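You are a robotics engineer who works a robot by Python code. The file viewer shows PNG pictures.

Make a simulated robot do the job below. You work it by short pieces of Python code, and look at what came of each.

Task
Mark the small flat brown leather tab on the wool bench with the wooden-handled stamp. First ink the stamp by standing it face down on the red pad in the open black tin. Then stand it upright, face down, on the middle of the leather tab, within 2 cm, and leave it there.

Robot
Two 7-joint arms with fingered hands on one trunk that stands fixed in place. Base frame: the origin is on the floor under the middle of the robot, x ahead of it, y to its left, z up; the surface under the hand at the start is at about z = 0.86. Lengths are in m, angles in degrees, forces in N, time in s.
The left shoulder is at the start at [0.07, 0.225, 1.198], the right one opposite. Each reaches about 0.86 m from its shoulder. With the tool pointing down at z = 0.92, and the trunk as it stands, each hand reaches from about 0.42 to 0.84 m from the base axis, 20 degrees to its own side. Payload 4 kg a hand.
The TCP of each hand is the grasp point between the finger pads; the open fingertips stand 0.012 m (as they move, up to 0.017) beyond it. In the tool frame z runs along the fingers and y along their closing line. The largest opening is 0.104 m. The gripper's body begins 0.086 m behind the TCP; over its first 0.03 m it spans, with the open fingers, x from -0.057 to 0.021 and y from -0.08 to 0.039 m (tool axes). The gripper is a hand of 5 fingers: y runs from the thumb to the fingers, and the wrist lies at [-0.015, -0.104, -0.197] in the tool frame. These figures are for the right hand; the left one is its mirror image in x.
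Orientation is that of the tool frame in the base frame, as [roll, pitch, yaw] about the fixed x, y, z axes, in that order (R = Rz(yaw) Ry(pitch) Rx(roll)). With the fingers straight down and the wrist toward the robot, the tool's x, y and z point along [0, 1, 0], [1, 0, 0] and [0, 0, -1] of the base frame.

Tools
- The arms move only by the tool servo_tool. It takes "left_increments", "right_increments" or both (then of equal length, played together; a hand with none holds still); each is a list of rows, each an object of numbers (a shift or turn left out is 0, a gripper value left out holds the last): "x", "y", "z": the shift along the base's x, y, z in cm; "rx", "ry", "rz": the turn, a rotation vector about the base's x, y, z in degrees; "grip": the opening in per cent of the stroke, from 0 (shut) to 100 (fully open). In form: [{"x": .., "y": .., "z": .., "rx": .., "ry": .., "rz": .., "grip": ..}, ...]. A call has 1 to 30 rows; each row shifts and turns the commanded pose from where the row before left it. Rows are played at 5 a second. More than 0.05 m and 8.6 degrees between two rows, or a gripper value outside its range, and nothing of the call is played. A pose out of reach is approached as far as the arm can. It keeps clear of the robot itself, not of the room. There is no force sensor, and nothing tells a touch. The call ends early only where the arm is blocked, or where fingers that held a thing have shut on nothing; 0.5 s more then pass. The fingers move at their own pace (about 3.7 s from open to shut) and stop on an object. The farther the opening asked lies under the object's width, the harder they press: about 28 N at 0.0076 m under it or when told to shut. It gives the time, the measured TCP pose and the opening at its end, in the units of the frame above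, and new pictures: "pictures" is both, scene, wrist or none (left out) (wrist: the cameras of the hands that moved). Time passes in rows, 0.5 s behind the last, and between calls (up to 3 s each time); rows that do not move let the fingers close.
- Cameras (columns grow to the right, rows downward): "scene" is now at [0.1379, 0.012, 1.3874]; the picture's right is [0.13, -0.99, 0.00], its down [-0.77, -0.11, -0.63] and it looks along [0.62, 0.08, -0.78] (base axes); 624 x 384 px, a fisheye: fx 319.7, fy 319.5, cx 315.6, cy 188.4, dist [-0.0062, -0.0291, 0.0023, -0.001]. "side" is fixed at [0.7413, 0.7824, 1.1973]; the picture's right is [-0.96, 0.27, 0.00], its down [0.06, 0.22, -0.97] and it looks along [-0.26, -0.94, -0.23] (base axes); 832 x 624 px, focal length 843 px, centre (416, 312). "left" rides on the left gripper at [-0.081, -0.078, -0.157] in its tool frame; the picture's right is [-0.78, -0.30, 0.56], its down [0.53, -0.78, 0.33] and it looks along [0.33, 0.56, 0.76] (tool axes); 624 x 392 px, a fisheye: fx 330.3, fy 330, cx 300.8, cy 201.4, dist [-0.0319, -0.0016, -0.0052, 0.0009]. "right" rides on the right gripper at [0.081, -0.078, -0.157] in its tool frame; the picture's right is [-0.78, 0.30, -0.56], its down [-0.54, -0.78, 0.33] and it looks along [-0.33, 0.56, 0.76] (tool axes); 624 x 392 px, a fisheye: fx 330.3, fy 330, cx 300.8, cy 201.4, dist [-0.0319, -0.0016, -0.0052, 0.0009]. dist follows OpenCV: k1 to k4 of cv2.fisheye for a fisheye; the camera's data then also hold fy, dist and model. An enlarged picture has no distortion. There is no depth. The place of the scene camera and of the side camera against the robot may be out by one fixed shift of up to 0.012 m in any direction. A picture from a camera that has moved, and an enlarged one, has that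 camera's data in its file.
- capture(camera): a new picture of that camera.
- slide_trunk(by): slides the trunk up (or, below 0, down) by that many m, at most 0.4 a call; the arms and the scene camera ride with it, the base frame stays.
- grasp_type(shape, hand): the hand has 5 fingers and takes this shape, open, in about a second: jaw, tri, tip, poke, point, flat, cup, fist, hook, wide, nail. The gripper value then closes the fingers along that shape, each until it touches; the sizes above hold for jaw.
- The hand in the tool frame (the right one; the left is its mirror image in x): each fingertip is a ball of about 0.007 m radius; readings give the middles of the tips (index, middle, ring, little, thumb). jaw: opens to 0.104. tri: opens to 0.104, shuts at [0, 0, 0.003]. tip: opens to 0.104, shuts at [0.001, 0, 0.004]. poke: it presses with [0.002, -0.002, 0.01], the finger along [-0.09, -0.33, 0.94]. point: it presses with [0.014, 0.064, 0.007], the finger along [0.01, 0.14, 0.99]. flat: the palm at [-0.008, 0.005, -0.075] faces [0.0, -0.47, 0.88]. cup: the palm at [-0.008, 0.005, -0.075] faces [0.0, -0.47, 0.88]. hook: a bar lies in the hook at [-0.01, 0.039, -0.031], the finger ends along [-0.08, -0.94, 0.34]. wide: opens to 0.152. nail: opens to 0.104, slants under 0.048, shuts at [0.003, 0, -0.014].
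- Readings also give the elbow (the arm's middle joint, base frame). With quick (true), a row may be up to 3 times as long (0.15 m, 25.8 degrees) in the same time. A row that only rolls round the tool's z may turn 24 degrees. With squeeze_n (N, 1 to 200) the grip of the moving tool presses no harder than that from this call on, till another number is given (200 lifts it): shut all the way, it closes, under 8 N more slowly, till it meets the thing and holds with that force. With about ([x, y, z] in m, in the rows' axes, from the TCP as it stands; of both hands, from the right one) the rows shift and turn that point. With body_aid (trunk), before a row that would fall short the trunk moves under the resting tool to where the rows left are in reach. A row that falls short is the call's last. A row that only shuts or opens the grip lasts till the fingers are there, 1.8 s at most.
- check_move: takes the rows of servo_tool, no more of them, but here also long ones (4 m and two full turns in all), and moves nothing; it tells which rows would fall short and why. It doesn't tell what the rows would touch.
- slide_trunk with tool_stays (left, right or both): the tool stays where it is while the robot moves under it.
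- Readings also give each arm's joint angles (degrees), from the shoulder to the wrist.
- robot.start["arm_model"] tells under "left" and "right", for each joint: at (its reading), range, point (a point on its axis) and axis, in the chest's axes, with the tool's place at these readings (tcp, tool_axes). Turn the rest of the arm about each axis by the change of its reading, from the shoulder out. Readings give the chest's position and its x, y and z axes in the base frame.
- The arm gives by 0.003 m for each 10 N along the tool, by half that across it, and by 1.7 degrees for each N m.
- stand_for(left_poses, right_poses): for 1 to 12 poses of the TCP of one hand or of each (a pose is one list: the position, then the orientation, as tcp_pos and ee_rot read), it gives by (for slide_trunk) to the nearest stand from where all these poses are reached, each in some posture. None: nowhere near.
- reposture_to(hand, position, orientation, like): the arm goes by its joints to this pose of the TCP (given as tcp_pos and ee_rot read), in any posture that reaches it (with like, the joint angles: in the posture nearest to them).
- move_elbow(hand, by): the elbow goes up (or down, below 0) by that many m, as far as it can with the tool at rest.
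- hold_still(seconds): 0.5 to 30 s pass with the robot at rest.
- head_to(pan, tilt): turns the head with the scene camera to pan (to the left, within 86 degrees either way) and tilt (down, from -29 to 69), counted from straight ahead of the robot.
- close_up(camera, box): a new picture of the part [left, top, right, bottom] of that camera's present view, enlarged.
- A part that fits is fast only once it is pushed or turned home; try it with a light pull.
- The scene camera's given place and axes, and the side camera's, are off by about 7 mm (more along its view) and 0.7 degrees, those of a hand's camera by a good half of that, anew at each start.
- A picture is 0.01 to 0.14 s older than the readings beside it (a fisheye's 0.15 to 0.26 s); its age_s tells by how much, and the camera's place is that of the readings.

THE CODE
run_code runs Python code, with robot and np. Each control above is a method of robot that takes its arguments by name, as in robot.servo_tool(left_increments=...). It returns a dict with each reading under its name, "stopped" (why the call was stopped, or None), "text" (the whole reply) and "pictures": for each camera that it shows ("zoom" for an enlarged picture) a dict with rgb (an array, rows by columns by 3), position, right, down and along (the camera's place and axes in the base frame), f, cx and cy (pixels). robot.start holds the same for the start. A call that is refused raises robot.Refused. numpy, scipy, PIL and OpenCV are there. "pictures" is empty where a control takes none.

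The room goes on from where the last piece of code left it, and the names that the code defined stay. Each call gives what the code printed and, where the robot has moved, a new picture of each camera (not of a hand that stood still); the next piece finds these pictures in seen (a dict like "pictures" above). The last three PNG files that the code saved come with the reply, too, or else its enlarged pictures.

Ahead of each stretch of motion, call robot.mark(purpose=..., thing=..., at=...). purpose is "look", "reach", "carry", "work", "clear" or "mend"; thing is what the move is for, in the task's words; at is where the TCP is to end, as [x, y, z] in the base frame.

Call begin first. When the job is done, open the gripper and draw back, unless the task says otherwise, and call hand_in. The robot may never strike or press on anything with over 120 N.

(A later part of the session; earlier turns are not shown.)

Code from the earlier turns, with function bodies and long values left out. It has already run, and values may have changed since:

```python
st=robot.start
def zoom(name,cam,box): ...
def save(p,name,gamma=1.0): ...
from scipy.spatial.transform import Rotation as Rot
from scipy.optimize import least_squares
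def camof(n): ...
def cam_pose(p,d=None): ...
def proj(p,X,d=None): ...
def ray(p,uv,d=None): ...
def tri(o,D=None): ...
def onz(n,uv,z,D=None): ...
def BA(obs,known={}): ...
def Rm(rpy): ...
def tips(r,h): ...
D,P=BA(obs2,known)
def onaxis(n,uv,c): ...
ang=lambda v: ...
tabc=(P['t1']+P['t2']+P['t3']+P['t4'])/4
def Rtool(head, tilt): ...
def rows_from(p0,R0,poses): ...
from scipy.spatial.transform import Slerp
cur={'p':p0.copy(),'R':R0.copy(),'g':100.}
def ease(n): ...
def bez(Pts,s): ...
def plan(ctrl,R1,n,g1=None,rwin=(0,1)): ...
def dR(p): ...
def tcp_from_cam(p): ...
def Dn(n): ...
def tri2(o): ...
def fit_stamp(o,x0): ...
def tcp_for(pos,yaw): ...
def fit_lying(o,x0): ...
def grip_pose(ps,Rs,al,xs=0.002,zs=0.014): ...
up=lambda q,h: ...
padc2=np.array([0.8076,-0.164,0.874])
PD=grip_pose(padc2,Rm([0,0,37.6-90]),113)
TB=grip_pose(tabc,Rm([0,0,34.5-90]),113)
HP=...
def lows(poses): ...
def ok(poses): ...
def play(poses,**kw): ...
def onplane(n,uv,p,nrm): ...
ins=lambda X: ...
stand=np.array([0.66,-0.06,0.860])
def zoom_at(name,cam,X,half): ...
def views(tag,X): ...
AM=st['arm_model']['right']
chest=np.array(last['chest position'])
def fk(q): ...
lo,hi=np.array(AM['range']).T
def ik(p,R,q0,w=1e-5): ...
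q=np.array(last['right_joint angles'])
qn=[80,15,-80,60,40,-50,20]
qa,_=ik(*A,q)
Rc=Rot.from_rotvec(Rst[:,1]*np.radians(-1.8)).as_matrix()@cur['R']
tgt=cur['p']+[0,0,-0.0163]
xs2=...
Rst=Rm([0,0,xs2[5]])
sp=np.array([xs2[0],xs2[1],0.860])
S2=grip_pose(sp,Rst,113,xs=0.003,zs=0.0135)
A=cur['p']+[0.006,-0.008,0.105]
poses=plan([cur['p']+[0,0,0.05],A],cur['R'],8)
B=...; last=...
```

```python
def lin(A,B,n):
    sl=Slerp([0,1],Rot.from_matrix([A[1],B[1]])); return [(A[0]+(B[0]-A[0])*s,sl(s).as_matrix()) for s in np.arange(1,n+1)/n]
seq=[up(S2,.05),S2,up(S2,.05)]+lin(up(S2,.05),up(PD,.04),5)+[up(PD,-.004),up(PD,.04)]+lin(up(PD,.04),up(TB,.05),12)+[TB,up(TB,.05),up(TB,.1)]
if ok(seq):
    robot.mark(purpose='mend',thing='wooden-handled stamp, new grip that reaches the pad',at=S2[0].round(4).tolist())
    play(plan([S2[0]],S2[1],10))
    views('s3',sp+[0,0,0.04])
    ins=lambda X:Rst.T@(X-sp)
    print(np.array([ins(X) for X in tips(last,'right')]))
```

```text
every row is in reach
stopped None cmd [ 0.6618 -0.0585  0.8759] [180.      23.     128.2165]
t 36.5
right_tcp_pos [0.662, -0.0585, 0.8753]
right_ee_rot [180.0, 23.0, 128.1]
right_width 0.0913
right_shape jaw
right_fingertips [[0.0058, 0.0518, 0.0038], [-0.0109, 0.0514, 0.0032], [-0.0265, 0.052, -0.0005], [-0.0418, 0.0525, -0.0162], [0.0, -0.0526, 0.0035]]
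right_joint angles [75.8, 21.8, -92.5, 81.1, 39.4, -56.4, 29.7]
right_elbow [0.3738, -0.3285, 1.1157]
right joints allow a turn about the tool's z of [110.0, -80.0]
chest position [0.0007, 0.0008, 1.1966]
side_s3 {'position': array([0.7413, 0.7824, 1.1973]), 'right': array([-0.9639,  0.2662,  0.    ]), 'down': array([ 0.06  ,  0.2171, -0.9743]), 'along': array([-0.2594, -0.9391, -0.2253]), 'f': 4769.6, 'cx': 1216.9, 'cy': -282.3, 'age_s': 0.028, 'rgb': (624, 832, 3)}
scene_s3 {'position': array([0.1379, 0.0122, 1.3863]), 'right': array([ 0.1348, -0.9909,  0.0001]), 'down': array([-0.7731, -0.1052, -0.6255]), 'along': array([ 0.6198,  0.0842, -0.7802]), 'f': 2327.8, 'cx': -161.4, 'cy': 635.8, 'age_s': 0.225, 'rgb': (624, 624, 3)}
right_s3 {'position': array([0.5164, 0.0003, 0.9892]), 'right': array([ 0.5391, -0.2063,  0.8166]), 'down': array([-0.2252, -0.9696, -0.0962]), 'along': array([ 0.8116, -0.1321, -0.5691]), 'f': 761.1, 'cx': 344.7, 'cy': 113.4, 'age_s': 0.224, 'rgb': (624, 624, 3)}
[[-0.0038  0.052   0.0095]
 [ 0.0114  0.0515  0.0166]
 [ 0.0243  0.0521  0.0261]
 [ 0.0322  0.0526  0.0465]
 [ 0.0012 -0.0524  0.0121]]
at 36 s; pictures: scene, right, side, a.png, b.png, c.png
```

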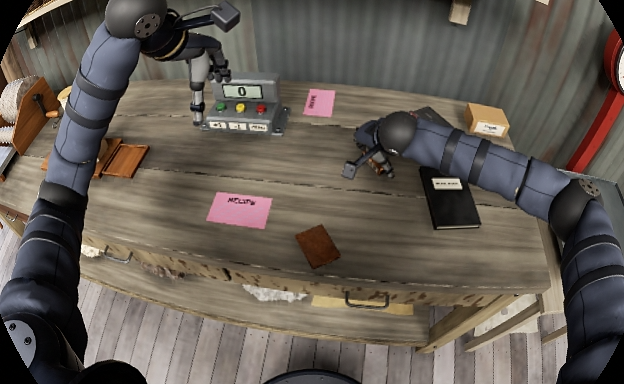

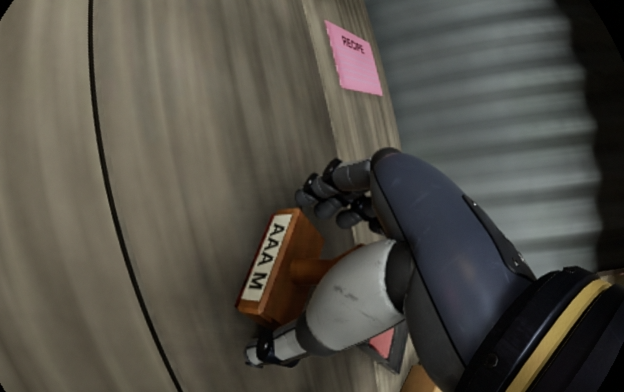

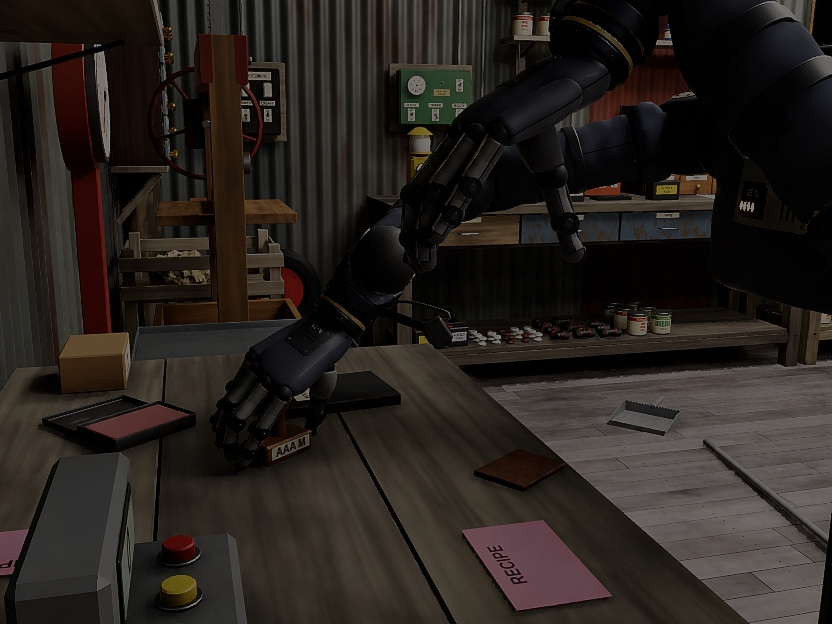

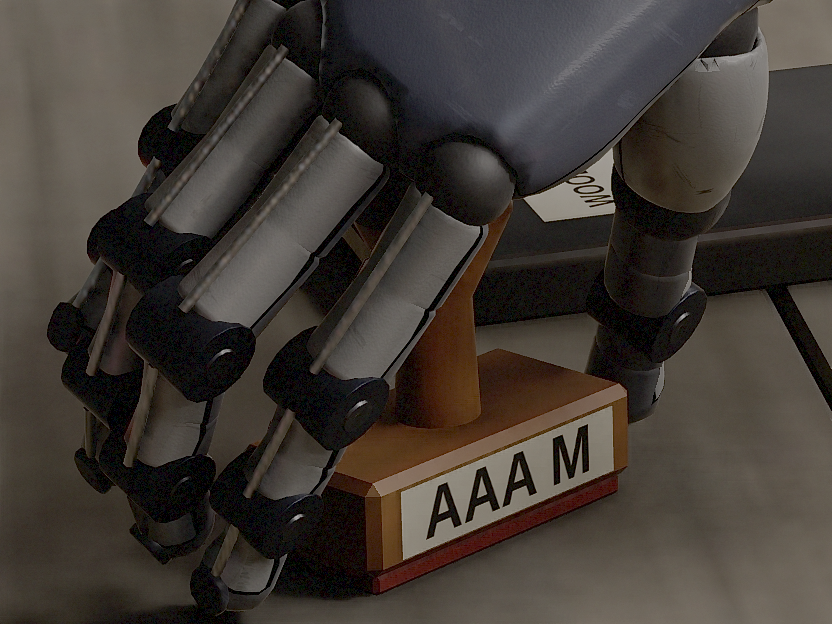

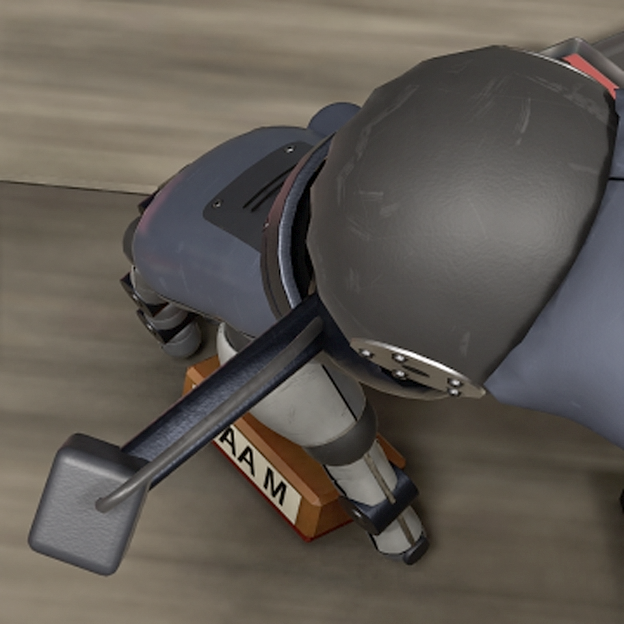

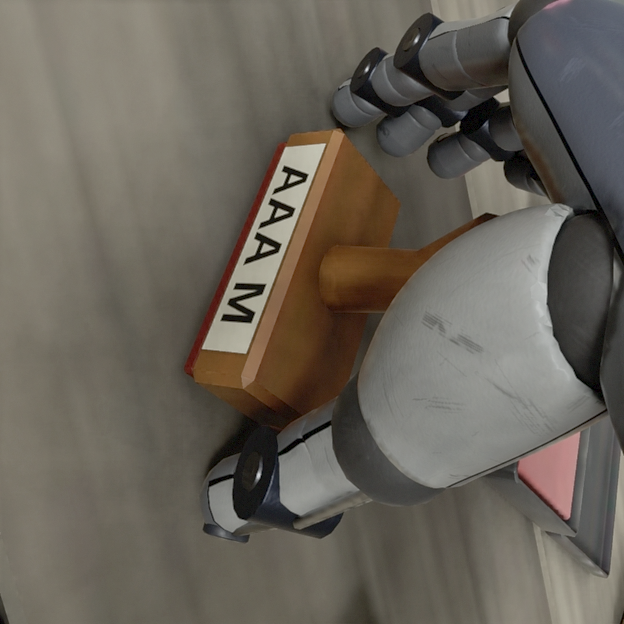

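```python
xs3=fit_stamp({'side_s3':{'NL':(373,482),'NR':(615,384),'FR':(497,349)},'scene_s3':{'NR':(321,498)},'right_s3':{'NL':(342,133),'NR':(254,380),'FL':(398,202)}},[.66,-.06,.86,0,0,-52])
top=xs3[:3]+Rm(xs3[3:])@[0,0,0.0222]; print(top)
for nm,o in {'ix':{'side_s3':(243,578),'scene_s3':(181,337),'right_s3':(353,108)},'mid':{'side_s3':(178,520),'right_s3':(399,136)},'th':{'side_s3':(622,385),'scene_s3':(400,540),'right_s3':(232,490)}}.items():
    X=tri2(o); print(nm,X,Rst.T@(X-top)+[0,0,0.0222])
```

```text
[  0.6613  -0.0582   0.8594   0.041    0.9822 -50.596 ] rms mm 0.61
[ 0.6615 -0.0585  0.8816]
ix [ 0.7011 -0.0232  0.8692] [-0.0033  0.0529  0.0099]
mid [ 0.7107 -0.0345  0.8762] [0.0116 0.0535 0.0168]
th [ 0.6226 -0.0918  0.8712] [ 0.0021 -0.0512  0.0119]
at 36 s; pictures: none, as the robot has not moved
```

```python
g=cur['p']+Rst@np.array([-0.0008,-0.0015,0.0006])
robot.mark(purpose='mend',thing='wooden-handled stamp, new grip that reaches the pad',at=g.round(4).tolist())
play([(g,cur['R'],81),(g,cur['R'],76),(g,cur['R'],54),(g,cur['R'])],squeeze_n=18)
print(np.array([ins(X) for X in tips(last,'right')]))
views('s4',sp+[0,0,0.04])
```

```text
stopped None cmd [ 0.6601 -0.0588  0.8765] [180.      23.     128.2165]
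t 38.6
right_tcp_pos [0.6602, -0.0588, 0.8766]
right_ee_rot [180.0, 23.0, 128.1]
right_width 0.0627
right_shape jaw
right_fingertips [[0.0059, 0.0377, 0.0047], [-0.0111, 0.0386, 0.0034], [-0.0281, 0.0313, -0.0008], [-0.0422, 0.0338, -0.0129], [-0.0006, -0.0396, 0.0033]]
right_joint angles [75.8, 22.1, -92.5, 81.7, 39.3, -56.7, 29.9]
right_elbow [0.3735, -0.3315, 1.1182]
right joints allow a turn about the tool's z of [120.0, -80.0]
chest position [0.0007, 0.0007, 1.1966]
[[-0.0044  0.0363  0.01  ]
 [ 0.0107  0.0371  0.0178]
 [ 0.0247  0.0298  0.0283]
 [ 0.033   0.0323  0.045 ]
 [ 0.0009 -0.041   0.0138]]
side_s4 {'position': array([0.7413, 0.7824, 1.1973]), 'right': array([-0.9639,  0.2662,  0.    ]), 'down': array([ 0.06  ,  0.2171, -0.9743]), 'along': array([-0.2594, -0.9391, -0.2253]), 'f': 4769.6, 'cx': 1216.9, 'cy': -282.3, 'age_s': 0.028, 'rgb': (624, 832, 3)}
scene_s4 {'position': array([0.1379, 0.0121, 1.3863]), 'right': array([ 0.1348, -0.9909,  0.    ]), 'down': array([-0.7731, -0.1052, -0.6255]), 'along': array([ 0.6198,  0.0843, -0.7803]), 'f': 2327.8, 'cx': -161.4, 'cy': 635.8, 'age_s': 0.225, 'rgb': (624, 624, 3)}
right_s4 {'position': array([ 0.5143, -0.0001,  0.9897]), 'right': array([ 0.539 , -0.2074,  0.8164]), 'down': array([-0.2271, -0.9691, -0.0963]), 'along': array([ 0.8111, -0.1335, -0.5694]), 'f': 761.1, 'cx': 344.7, 'cy': 113.4, 'age_s': 0.224, 'rgb': (624, 624, 3)}
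at 39 s; pictures: scene, right, side, a.png, b.png, c.png
```

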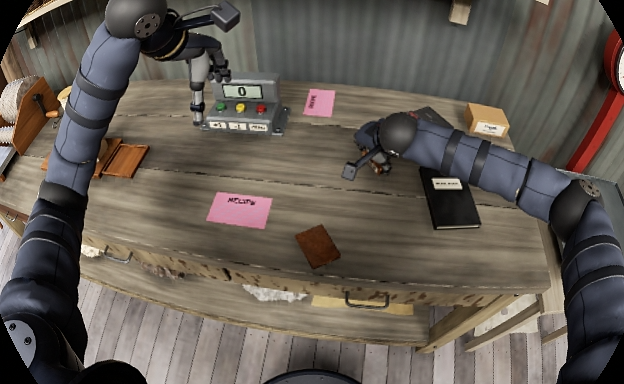

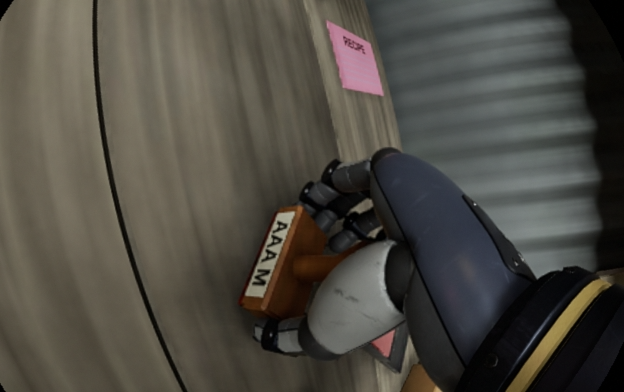

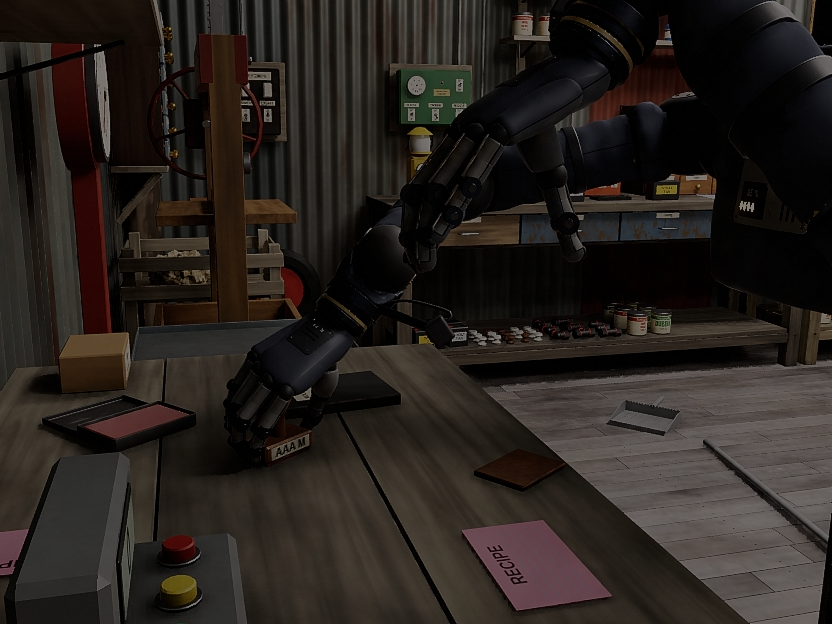

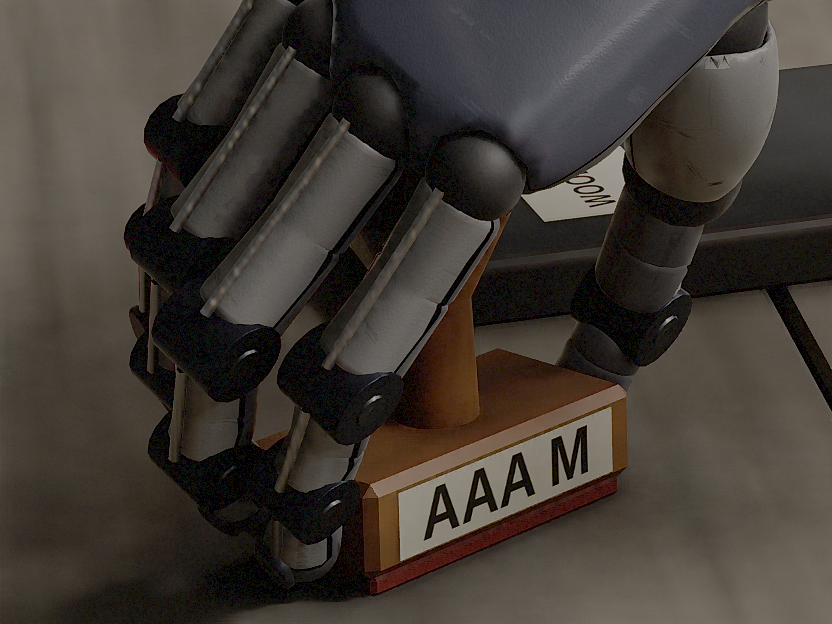

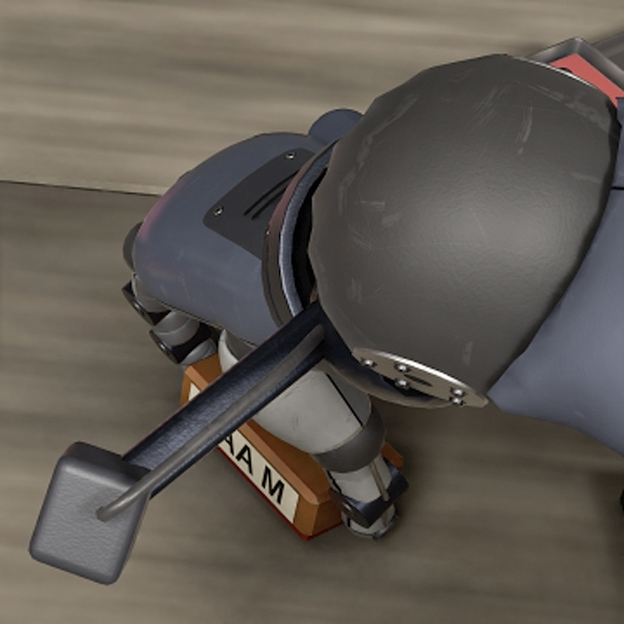

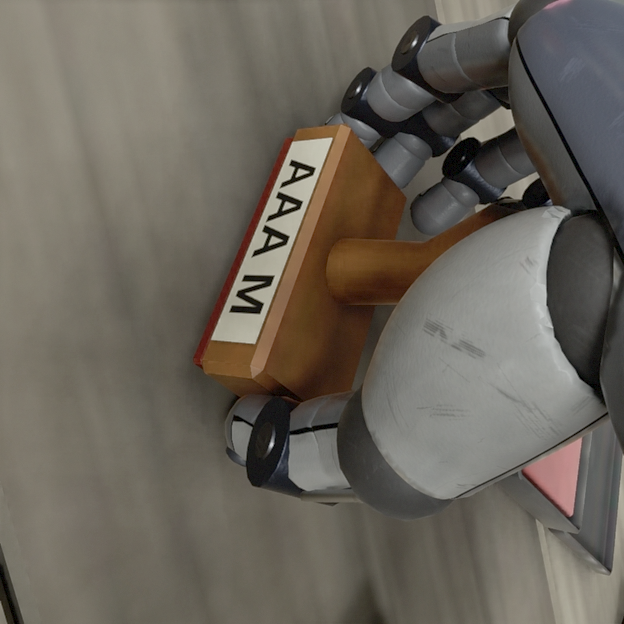

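```python
R_ts=cur['R'].T@Rm([0,0,-51.4]); p_ts=cur['R'].T@np.array([0.0012,0.0004,-0.0166])
ph,Rp=tcp_for([0.8070,-0.1642,0.874+0.013],37.6-90)
poses=plan([cur['p']+[0,0,0.075],ph+[-0.01,0.008,0.045],ph],Rp,17)
for q in poses[::2]: print(q[0])
if ok(poses+[(ph-[0,0,0.016],Rp)]):
    robot.mark(purpose='carry',thing='wooden-handled stamp to the red pad',at=(ph-[0,0,0.013]).round(4).tolist())
    play(poses)
    views('d1',padc2+[0,0,0.03])
```

```text
[ 0.6601 -0.0588  0.8784]
[ 0.6624 -0.0604  0.8926]
[ 0.6757 -0.07    0.9139]
[ 0.7019 -0.089   0.9294]
[ 0.734  -0.1122  0.9354]
[ 0.7653 -0.1348  0.9329]
[ 0.7901 -0.1529  0.9234]
[ 0.8033 -0.1626  0.9103]
[ 0.8058 -0.1646  0.9036]
every row is in reach
stopped None cmd [ 0.8058 -0.1646  0.9036] [180.      23.     127.2165]
t 42.4
right_tcp_pos [0.8057, -0.1646, 0.9037]
right_ee_rot [179.8, 22.9, 127.1]
right_width 0.0627
right_shape jaw
right_fingertips [[0.0059, 0.0377, 0.0047], [-0.0111, 0.0386, 0.0034], [-0.0281, 0.0313, -0.0008], [-0.0422, 0.0338, -0.0129], [-0.0006, -0.0396, 0.0033]]
right_joint angles [78.5, 11.7, -83.4, 33.3, 68.1, -41.3, -17.2]
right_elbow [0.3907, -0.2722, 1.1316]
right joints allow a turn about the tool's z of [70.0, 0.0]
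chest position [0.0004, 0.0006, 1.1955]
side_d1 {'position': array([0.7413, 0.7824, 1.1973]), 'right': array([-0.9639,  0.2662,  0.    ]), 'down': array([ 0.06  ,  0.2171, -0.9743]), 'along': array([-0.2594, -0.9391, -0.2253]), 'f': 4769.6, 'cx': 2020.6, 'cy': -152.1, 'age_s': 0.027, 'rgb': (624, 832, 3)}
scene_d1 {'position': array([0.138 , 0.0122, 1.3857]), 'right': array([ 0.1348, -0.9909,  0.0001]), 'down': array([-0.7731, -0.1053, -0.6255]), 'along': array([ 0.6198,  0.0842, -0.7803]), 'f': 2327.8, 'cx': -499.9, 'cy': 928.5, 'age_s': 0.224, 'rgb': (624, 624, 3)}
right_d1 {'position': array([ 0.6617, -0.1042,  1.0169]), 'right': array([ 0.5331, -0.22  ,  0.817 ]), 'down': array([-0.244 , -0.9646, -0.1007]), 'along': array([ 0.8102, -0.1456, -0.5679]), 'f': 761.1, 'cx': 344.7, 'cy': 113.4, 'age_s': 0.223, 'rgb': (624, 624, 3)}
at 42 s; pictures: scene, right, side, a.png, b.png, c.png
```

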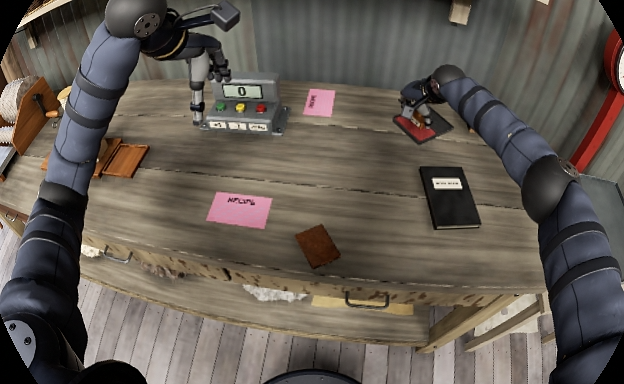

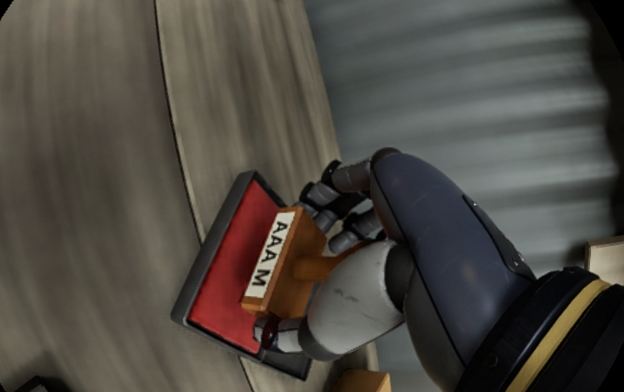

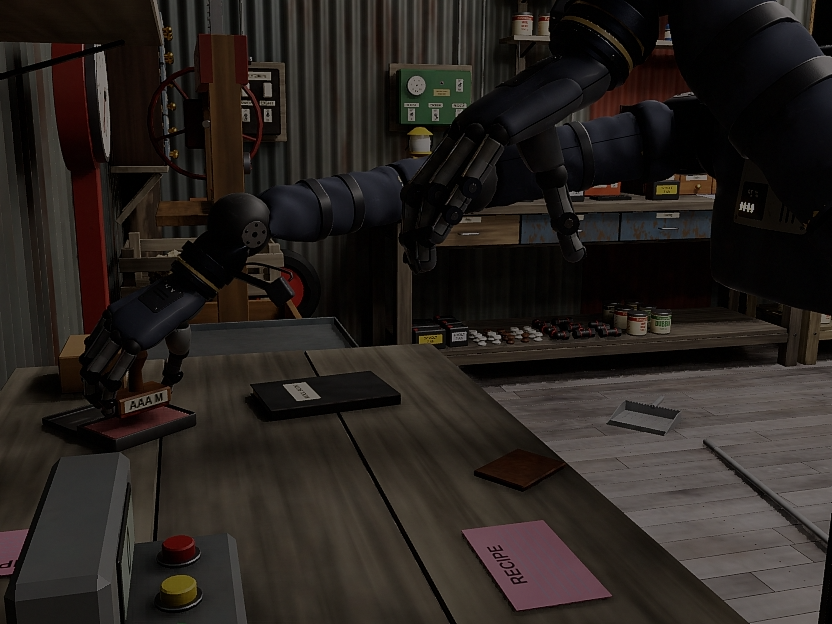

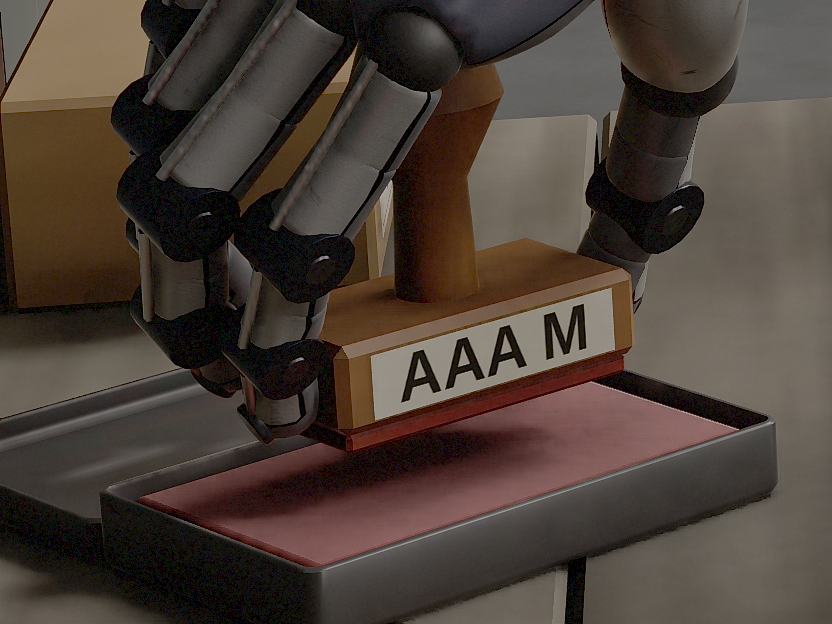

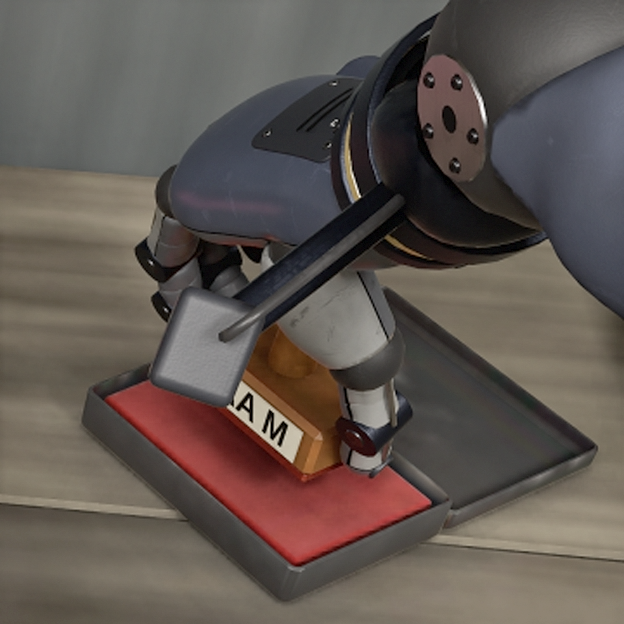

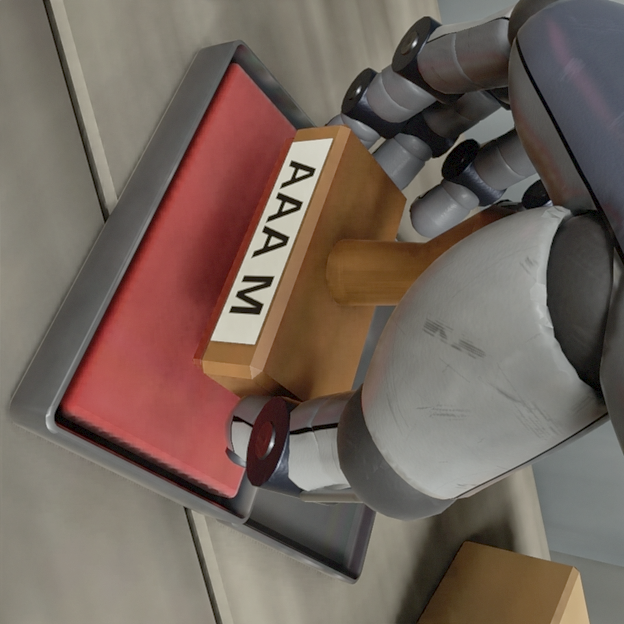

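```python
xd=fit_stamp({'side_d1':{'NL':(341,347),'NR':(622,268),'FR':(525,238)},'scene_d1':{'NR':(319,432)},'right_d1':{'NL':(349,128),'NR':(261,372),'FL':(405,196)}},[.807,-.164,.887,0,0,-52])
print('pC',tri2({'side_d1':(592,381),'scene_d1':(433,502),'right_d1':(234,496)}))
print('pA',tri2({'scene_d1':(105,398),'right_d1':(234,61),'side_d1':(317,565)}))
rA=tri2({'side_d1':(316,569),'scene_d1':(91,388),'right_d1':(239,41)});rD=tri2({'side_d1':(773,419),'scene_d1':(296,569),'right_d1':(50,425)})
u=(rA-rD)*[1,1,0];u/=np.linalg.norm(u); print(rA,rD,ang(u),(rA+rD)/2+0.0347*np.array([u[1],-u[0],0]))
print('rubber',tri2({'side_d1':(623,371),'right_d1':(195,361),'scene_d1':(302,483)}),tri2({'side_s4':(617,491),'right_s4':(195,361),'scene_s4':(307,540)}))
```

```text
[  0.8071  -0.1635   0.8883   0.0019   0.3639 -52.8048] rms mm 0.21
pC [ 0.7836 -0.2166  0.8748]
pA [ 0.8279 -0.1101  0.8745]
[ 0.8284 -0.1047  0.8768] [ 0.7446 -0.17    0.8761] 37.93598686037564 [ 0.8078 -0.1647  0.8765]
rubber [ 0.7734 -0.1707  0.8888] [ 0.6278 -0.0663  0.8607]
at 42 s; pictures: none, as the robot has not moved
```

```python
tgt=cur['p']+[0.0004,-0.0007,-0.015]; R_=cur['R']
robot.mark(purpose='work',thing='ink the stamp on the red pad',at=tgt.round(4).tolist())
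t2=tgt+[0,0,0.0014]
poses=plan([tgt],R_,6)+[(tgt,R_)]*3+[(t2,R_,66),(t2,R_,76)]+[(t2,R_)]*4
play(poses)
views('d2',padc2+[0,0,0.03])
```

```text
stopped None cmd [ 0.8062 -0.1653  0.89  ] [180.      23.     127.2165]
t 46.0
right_tcp_pos [0.8057, -0.1656, 0.8905]
right_ee_rot [179.8, 23.1, 127.1]
right_width 0.0806
right_shape jaw
right_fingertips [[0.0054, 0.0457, 0.0037], [-0.0104, 0.0465, 0.0042], [-0.0271, 0.0474, 0.0], [-0.043, 0.0476, -0.0144], [-0.0003, -0.0483, 0.0032]]
right_joint angles [77.3, 10.5, -82.9, 30.8, 68.3, -39.8, -18.7]
right_elbow [0.3915, -0.2657, 1.1259]
right joints allow a turn about the tool's z of [0.0, 0.0]
chest position [0.0003, 0.0005, 1.1955]
side_d2 {'position': array([0.7413, 0.7824, 1.1973]), 'right': array([-0.9639,  0.2662,  0.    ]), 'down': array([ 0.06  ,  0.2171, -0.9743]), 'along': array([-0.2594, -0.9391, -0.2253]), 'f': 4769.6, 'cx': 2020.6, 'cy': -152.1, 'age_s': 0.027, 'rgb': (624, 832, 3)}
scene_d2 {'position': array([0.1379, 0.0121, 1.3857]), 'right': array([ 0.1348, -0.9909,  0.    ]), 'down': array([-0.7731, -0.1052, -0.6255]), 'along': array([ 0.6198,  0.0843, -0.7802]), 'f': 2327.8, 'cx': -499.9, 'cy': 928.5, 'age_s': 0.224, 'rgb': (624, 624, 3)}
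right_d2 {'position': array([ 0.661 , -0.1031,  1.004 ]), 'right': array([ 0.5333, -0.2181,  0.8174]), 'down': array([-0.2431, -0.9649, -0.0989]), 'along': array([ 0.8103, -0.1458, -0.5676]), 'f': 761.1, 'cx': 344.7, 'cy': 113.4, 'age_s': 0.222, 'rgb': (624, 624, 3)}
at 46 s; pictures: scene, right, side, a.png, b.png, c.png
```

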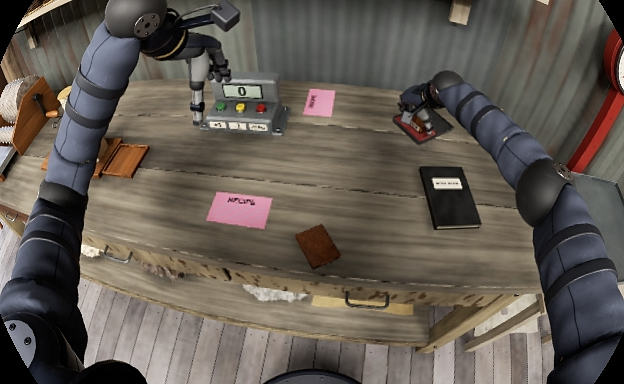

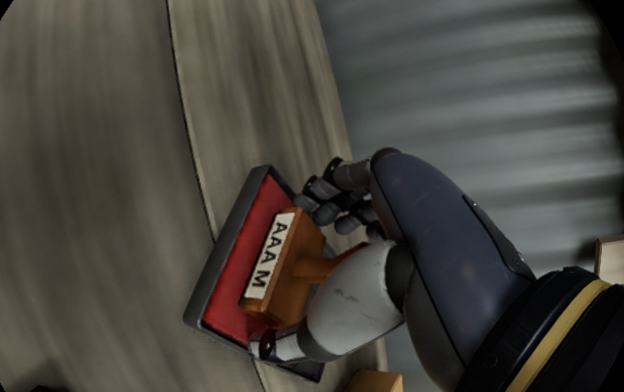

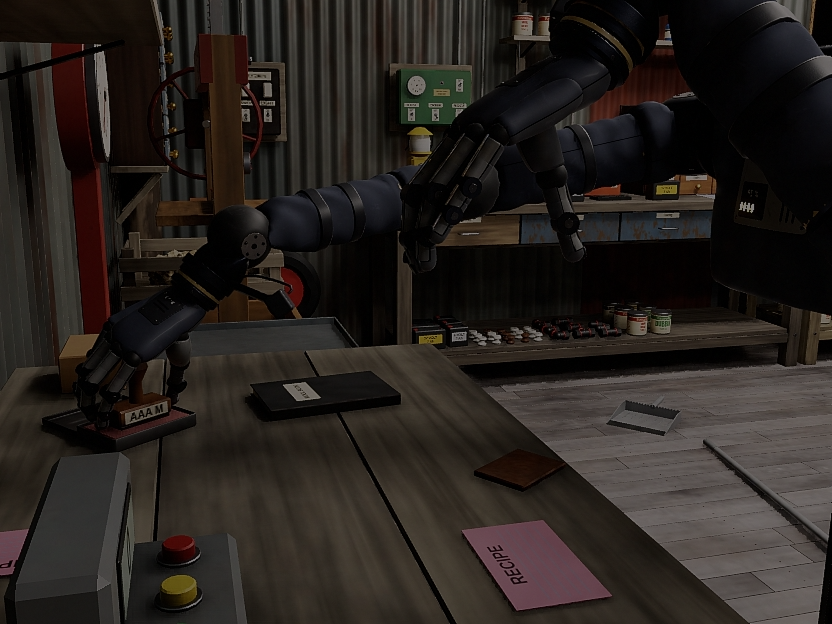

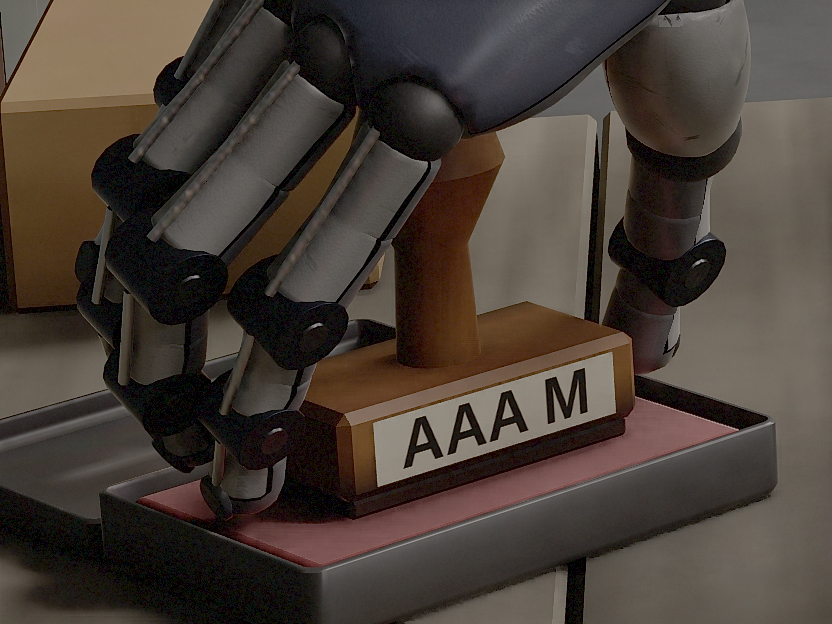

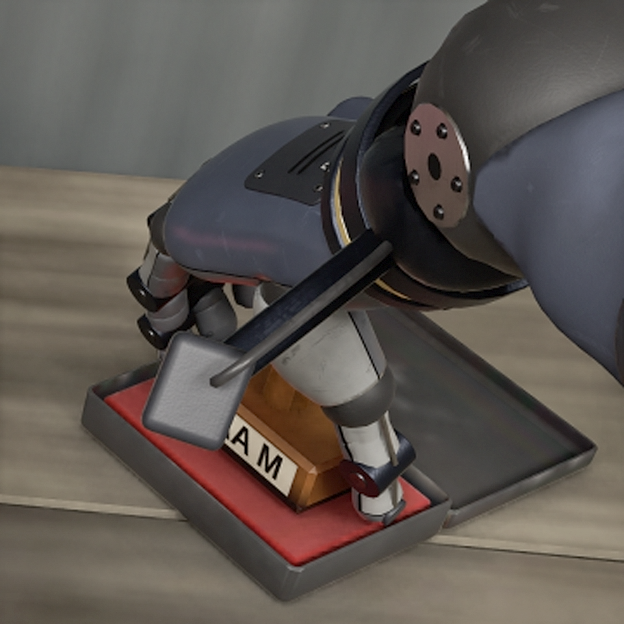

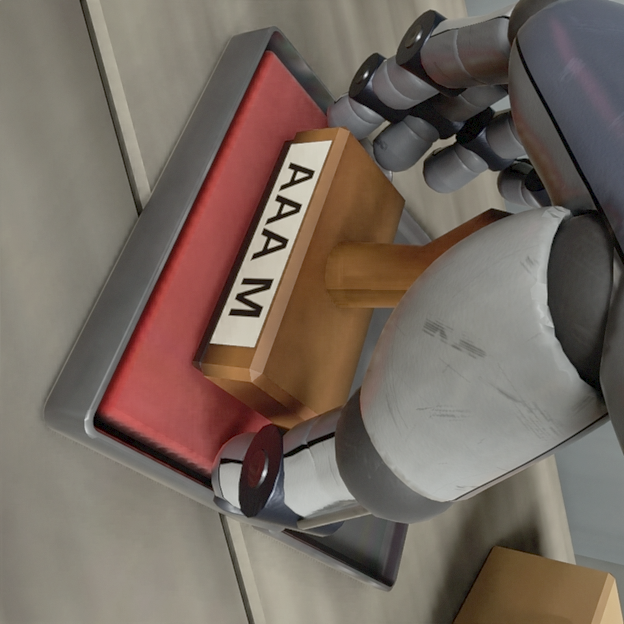

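```python
robot.mark(purpose='reach',thing='inked wooden-handled stamp',at=cur['p'].round(4).tolist())
g=cur['p']+[0,0,-0.0003]
play([(g,R_,72),(g,R_,54),(g,R_)],squeeze_n=18)
save(zoom('right_d3','right',[180,155,400,385]),'c',0.6)
pt_,Rt_=tcp_for([tabc[0],tabc[1],tabc[2]+0.013],34.5-90)
poses=plan([cur['p']+[0,0,0.08],cur['p']+[-0.05,0.03,0.055],pt_+[0.02,-0.01,0.065],pt_],Rt_,24,rwin=(0.1,0.9))
for q in poses[:8]: print(q[0])
ok(poses+[(pt_-[0,0,0.016],Rt_),(pt_+[0,0,0.05],Rt_),(pt_+[0,0,0.1],Rt_),(pt_+[0.06,-0.1,0.15],Rt_)])
```

```text
stopped None cmd [ 0.8062 -0.1653  0.8897] [180.      23.     127.2165]
t 47.5
right_tcp_pos [0.8062, -0.1642, 0.8902]
right_ee_rot [179.8, 23.1, 127.1]
right_width 0.0617
right_shape jaw
right_fingertips [[0.0055, 0.0408, 0.004], [-0.011, 0.0402, 0.0047], [-0.0265, 0.0352, 0.0003], [-0.0425, 0.0355, -0.0123], [0.0007, -0.0375, 0.0032]]
right_joint angles [77.2, 10.8, -83.0, 31.3, 68.0, -39.8, -18.4]
right_elbow [0.3903, -0.2638, 1.125]
right joints allow a turn about the tool's z of [0.0, 0.0]
chest position [0.0004, 0.0005, 1.1955]
right_d3 {'position': array([ 0.6606, -0.103 ,  1.0028]), 'right': array([ 0.5328, -0.2168,  0.818 ]), 'down': array([-0.2423, -0.9652, -0.0979]), 'along': array([ 0.8108, -0.146 , -0.5668]), 'f': 761.1, 'cx': 344.7, 'cy': 113.4, 'age_s': 0.215, 'rgb': (624, 624, 3)}
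[ 0.8062 -0.1653  0.8917]
[ 0.806  -0.1651  0.8978]
[ 0.8048 -0.1644  0.9077]
[ 0.8003 -0.1618  0.9205]
[ 0.7895 -0.1556  0.9322]
[ 0.773  -0.1462  0.9398]
[ 0.753  -0.1348  0.9443]
[ 0.7305 -0.1221  0.9467]
every row is in reach
at 48 s; pictures: scene, right, side, c.png
```

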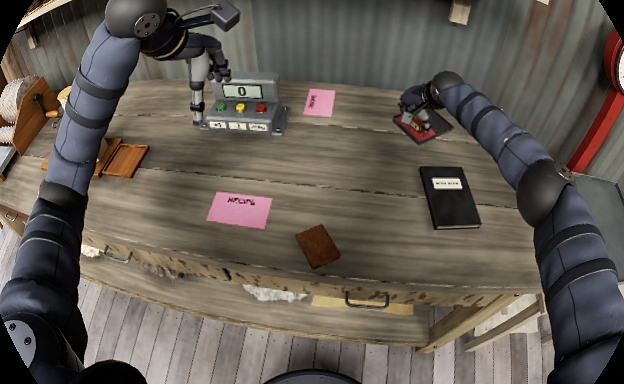

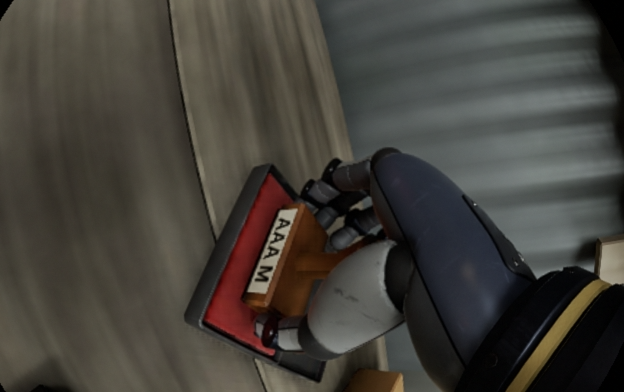

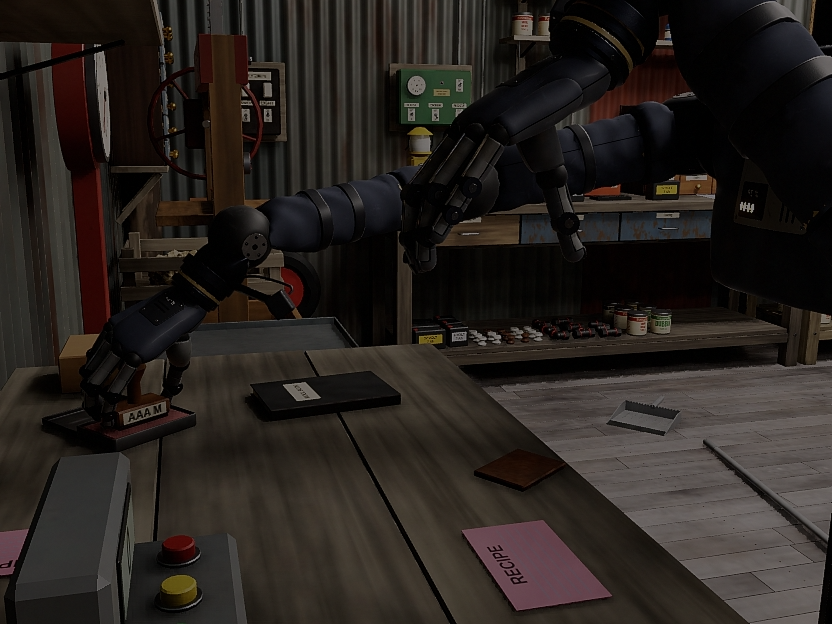

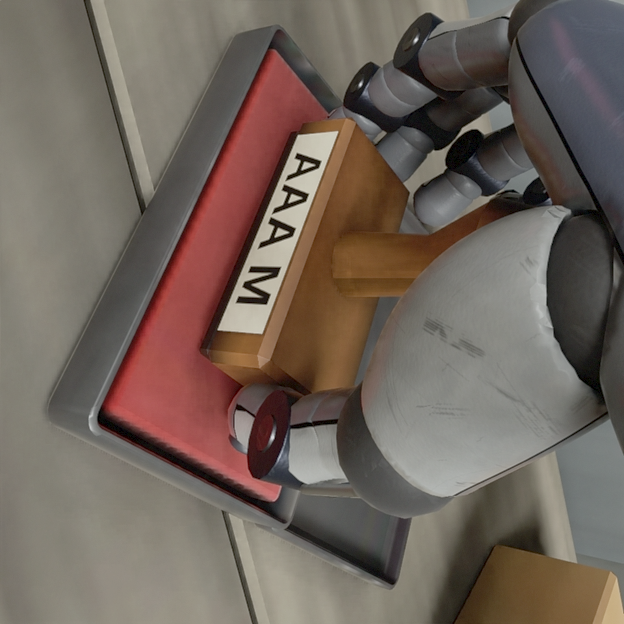

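```python
pt_=pt_-0.002*np.array([np.cos(np.radians(34.5)),np.sin(np.radians(34.5)),0])
poses=plan([cur['p']+[0,0,0.08],cur['p']+[-0.05,0.03,0.055],pt_+[0.02,-0.01,0.065],pt_],Rt_,24,rwin=(0.1,0.9))
robot.mark(purpose='carry',thing='inked stamp to the middle of the leather tab',at=(pt_-[0,0,0.014]).round(4).tolist())
play(poses)
views('t1',tabc+[0,0,0.025])
```

```text
stopped None cmd [0.4269 0.0451 0.8942] [180.      23.     124.1165]
t 52.8
right_tcp_pos [0.4265, 0.0445, 0.8946]
right_ee_rot [179.9, 22.9, 124.0]
right_width 0.0613
right_shape jaw
right_fingertips [[0.0055, 0.0408, 0.004], [-0.0097, 0.0406, 0.0046], [-0.0265, 0.0352, 0.0003], [-0.0425, 0.0355, -0.0123], [-0.0001, -0.0361, 0.0027]]
right_joint angles [73.7, 9.9, -98.2, 116.5, 28.9, -95.9, 65.0]
right_elbow [0.3831, -0.2611, 1.0999]
right joints allow a turn about the tool's z of [80.0, -190.0]
chest position [0.0003, 0.0005, 1.1956]
side_t1 {'position': array([0.7413, 0.7824, 1.1973]), 'right': array([-0.9639,  0.2662,  0.    ]), 'down': array([ 0.06  ,  0.2171, -0.9743]), 'along': array([-0.2594, -0.9391, -0.2253]), 'f': 4780.5, 'cx': -174.0, 'cy': -419.8, 'age_s': 0.045, 'rgb': (624, 832, 3)}
scene_t1 {'position': array([0.1379, 0.0121, 1.3858]), 'right': array([ 0.1348, -0.9909,  0.    ]), 'down': array([-0.7731, -0.1052, -0.6255]), 'along': array([ 0.6198,  0.0843, -0.7802]), 'f': 2327.8, 'cx': 294.1, 'cy': -20.5, 'age_s': 0.242, 'rgb': (624, 624, 3)}
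right_t1 {'position': array([0.2869, 0.113 , 1.0073]), 'right': array([ 0.5258, -0.2465,  0.8141]), 'down': array([-0.2944, -0.9507, -0.0977]), 'along': array([ 0.798 , -0.1883, -0.5724]), 'f': 761.1, 'cx': 344.7, 'cy': 113.4, 'age_s': 0.207, 'rgb': (624, 624, 3)}
at 53 s; pictures: scene, right, side, a.png, b.png, c.png
```

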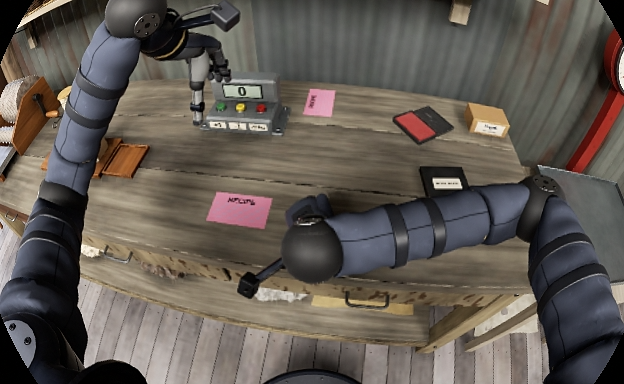

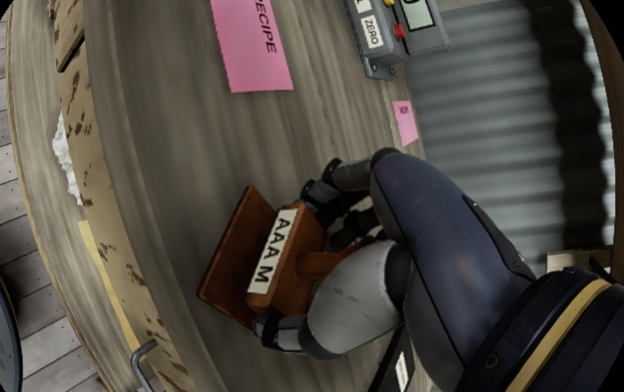

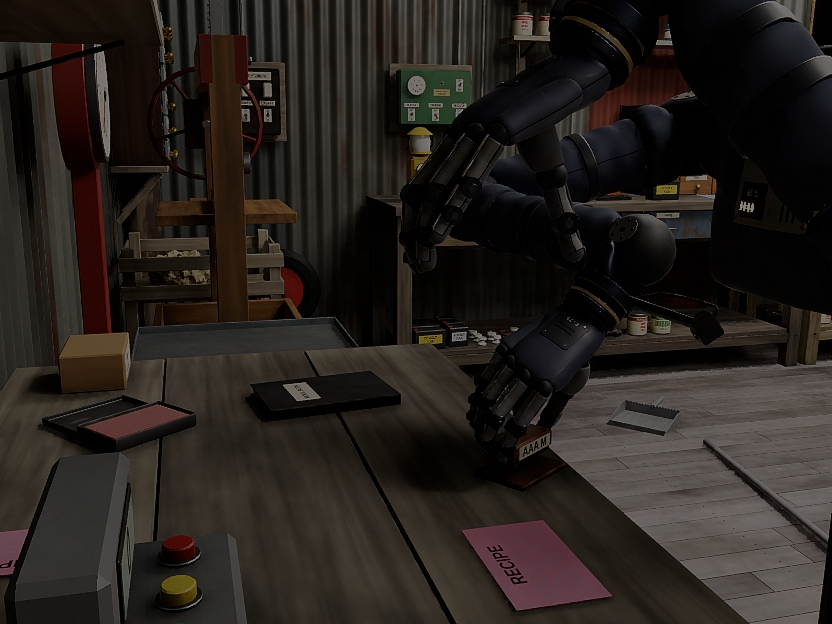

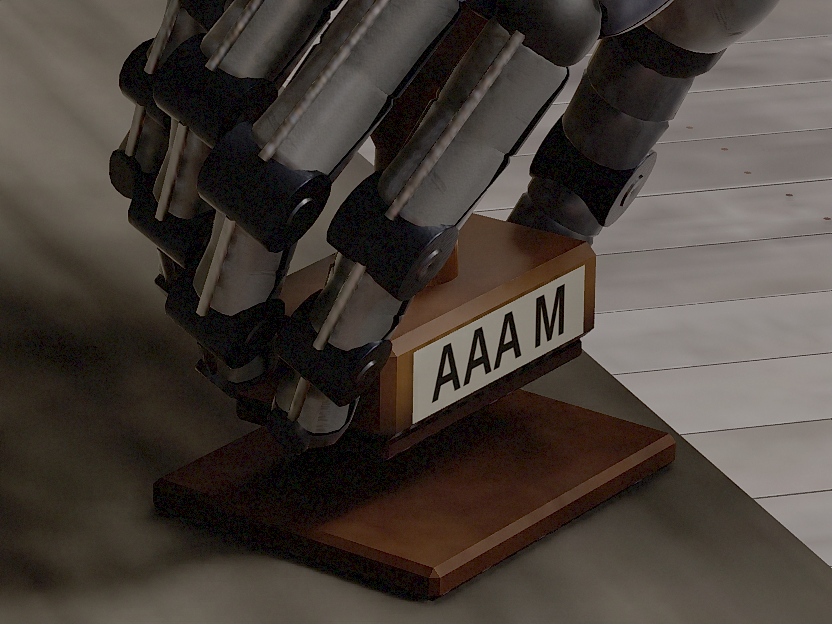

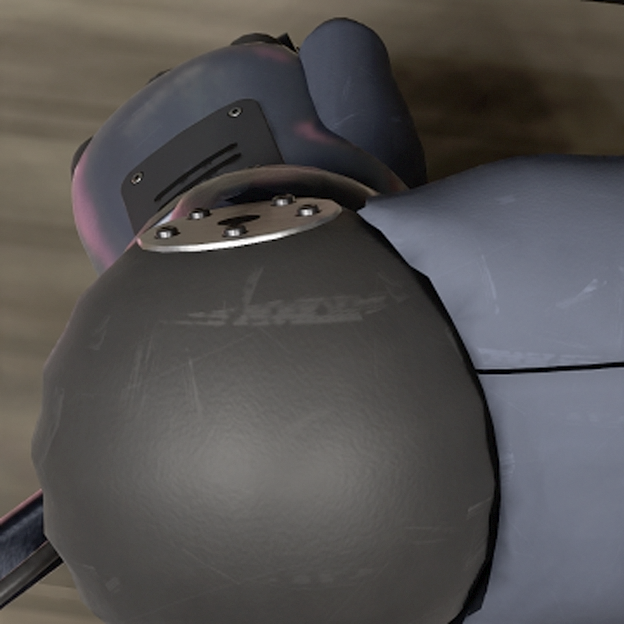

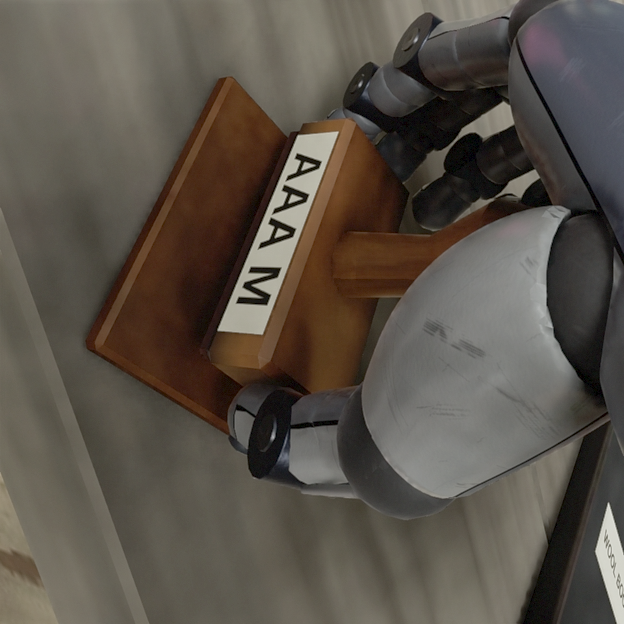

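```python
xt=fit_stamp({'side_t1':{'NL':(392,343),'NR':(585,241),'FR':(472,213)},'right_t1':{'NL':(355,121),'NR':(270,361),'FL':(409,190)}},[.43,.047,.878,0,0,-55])
a2=tri2({'side_t1':(434,567),'right_t1':(232,78)}); a3=tri2({'side_t1':(669,433),'right_t1':(100,347)})
print(a2,P['t2'],a3,P['t3'])
print('rubber',tri2({'side_t1':(581,353),'right_t1':(200,351)}))
off=(a2+a3-P['t2']-P['t3'])/2; print('to go',tabc+off-xt[:3])
```

```text
[  0.4296   0.0484   0.8778  -0.1947   3.5475 -57.5735] rms mm 1.48
[0.4464 0.0943 0.8659] [0.4456 0.0918 0.8648] [0.3827 0.05   0.8652] [0.3816 0.048  0.8642]
rubber [0.3969 0.0417 0.879 ]
to go [ 0.0011  0.0003 -0.0121]
at 53 s; pictures: none, as the robot has not moved
```

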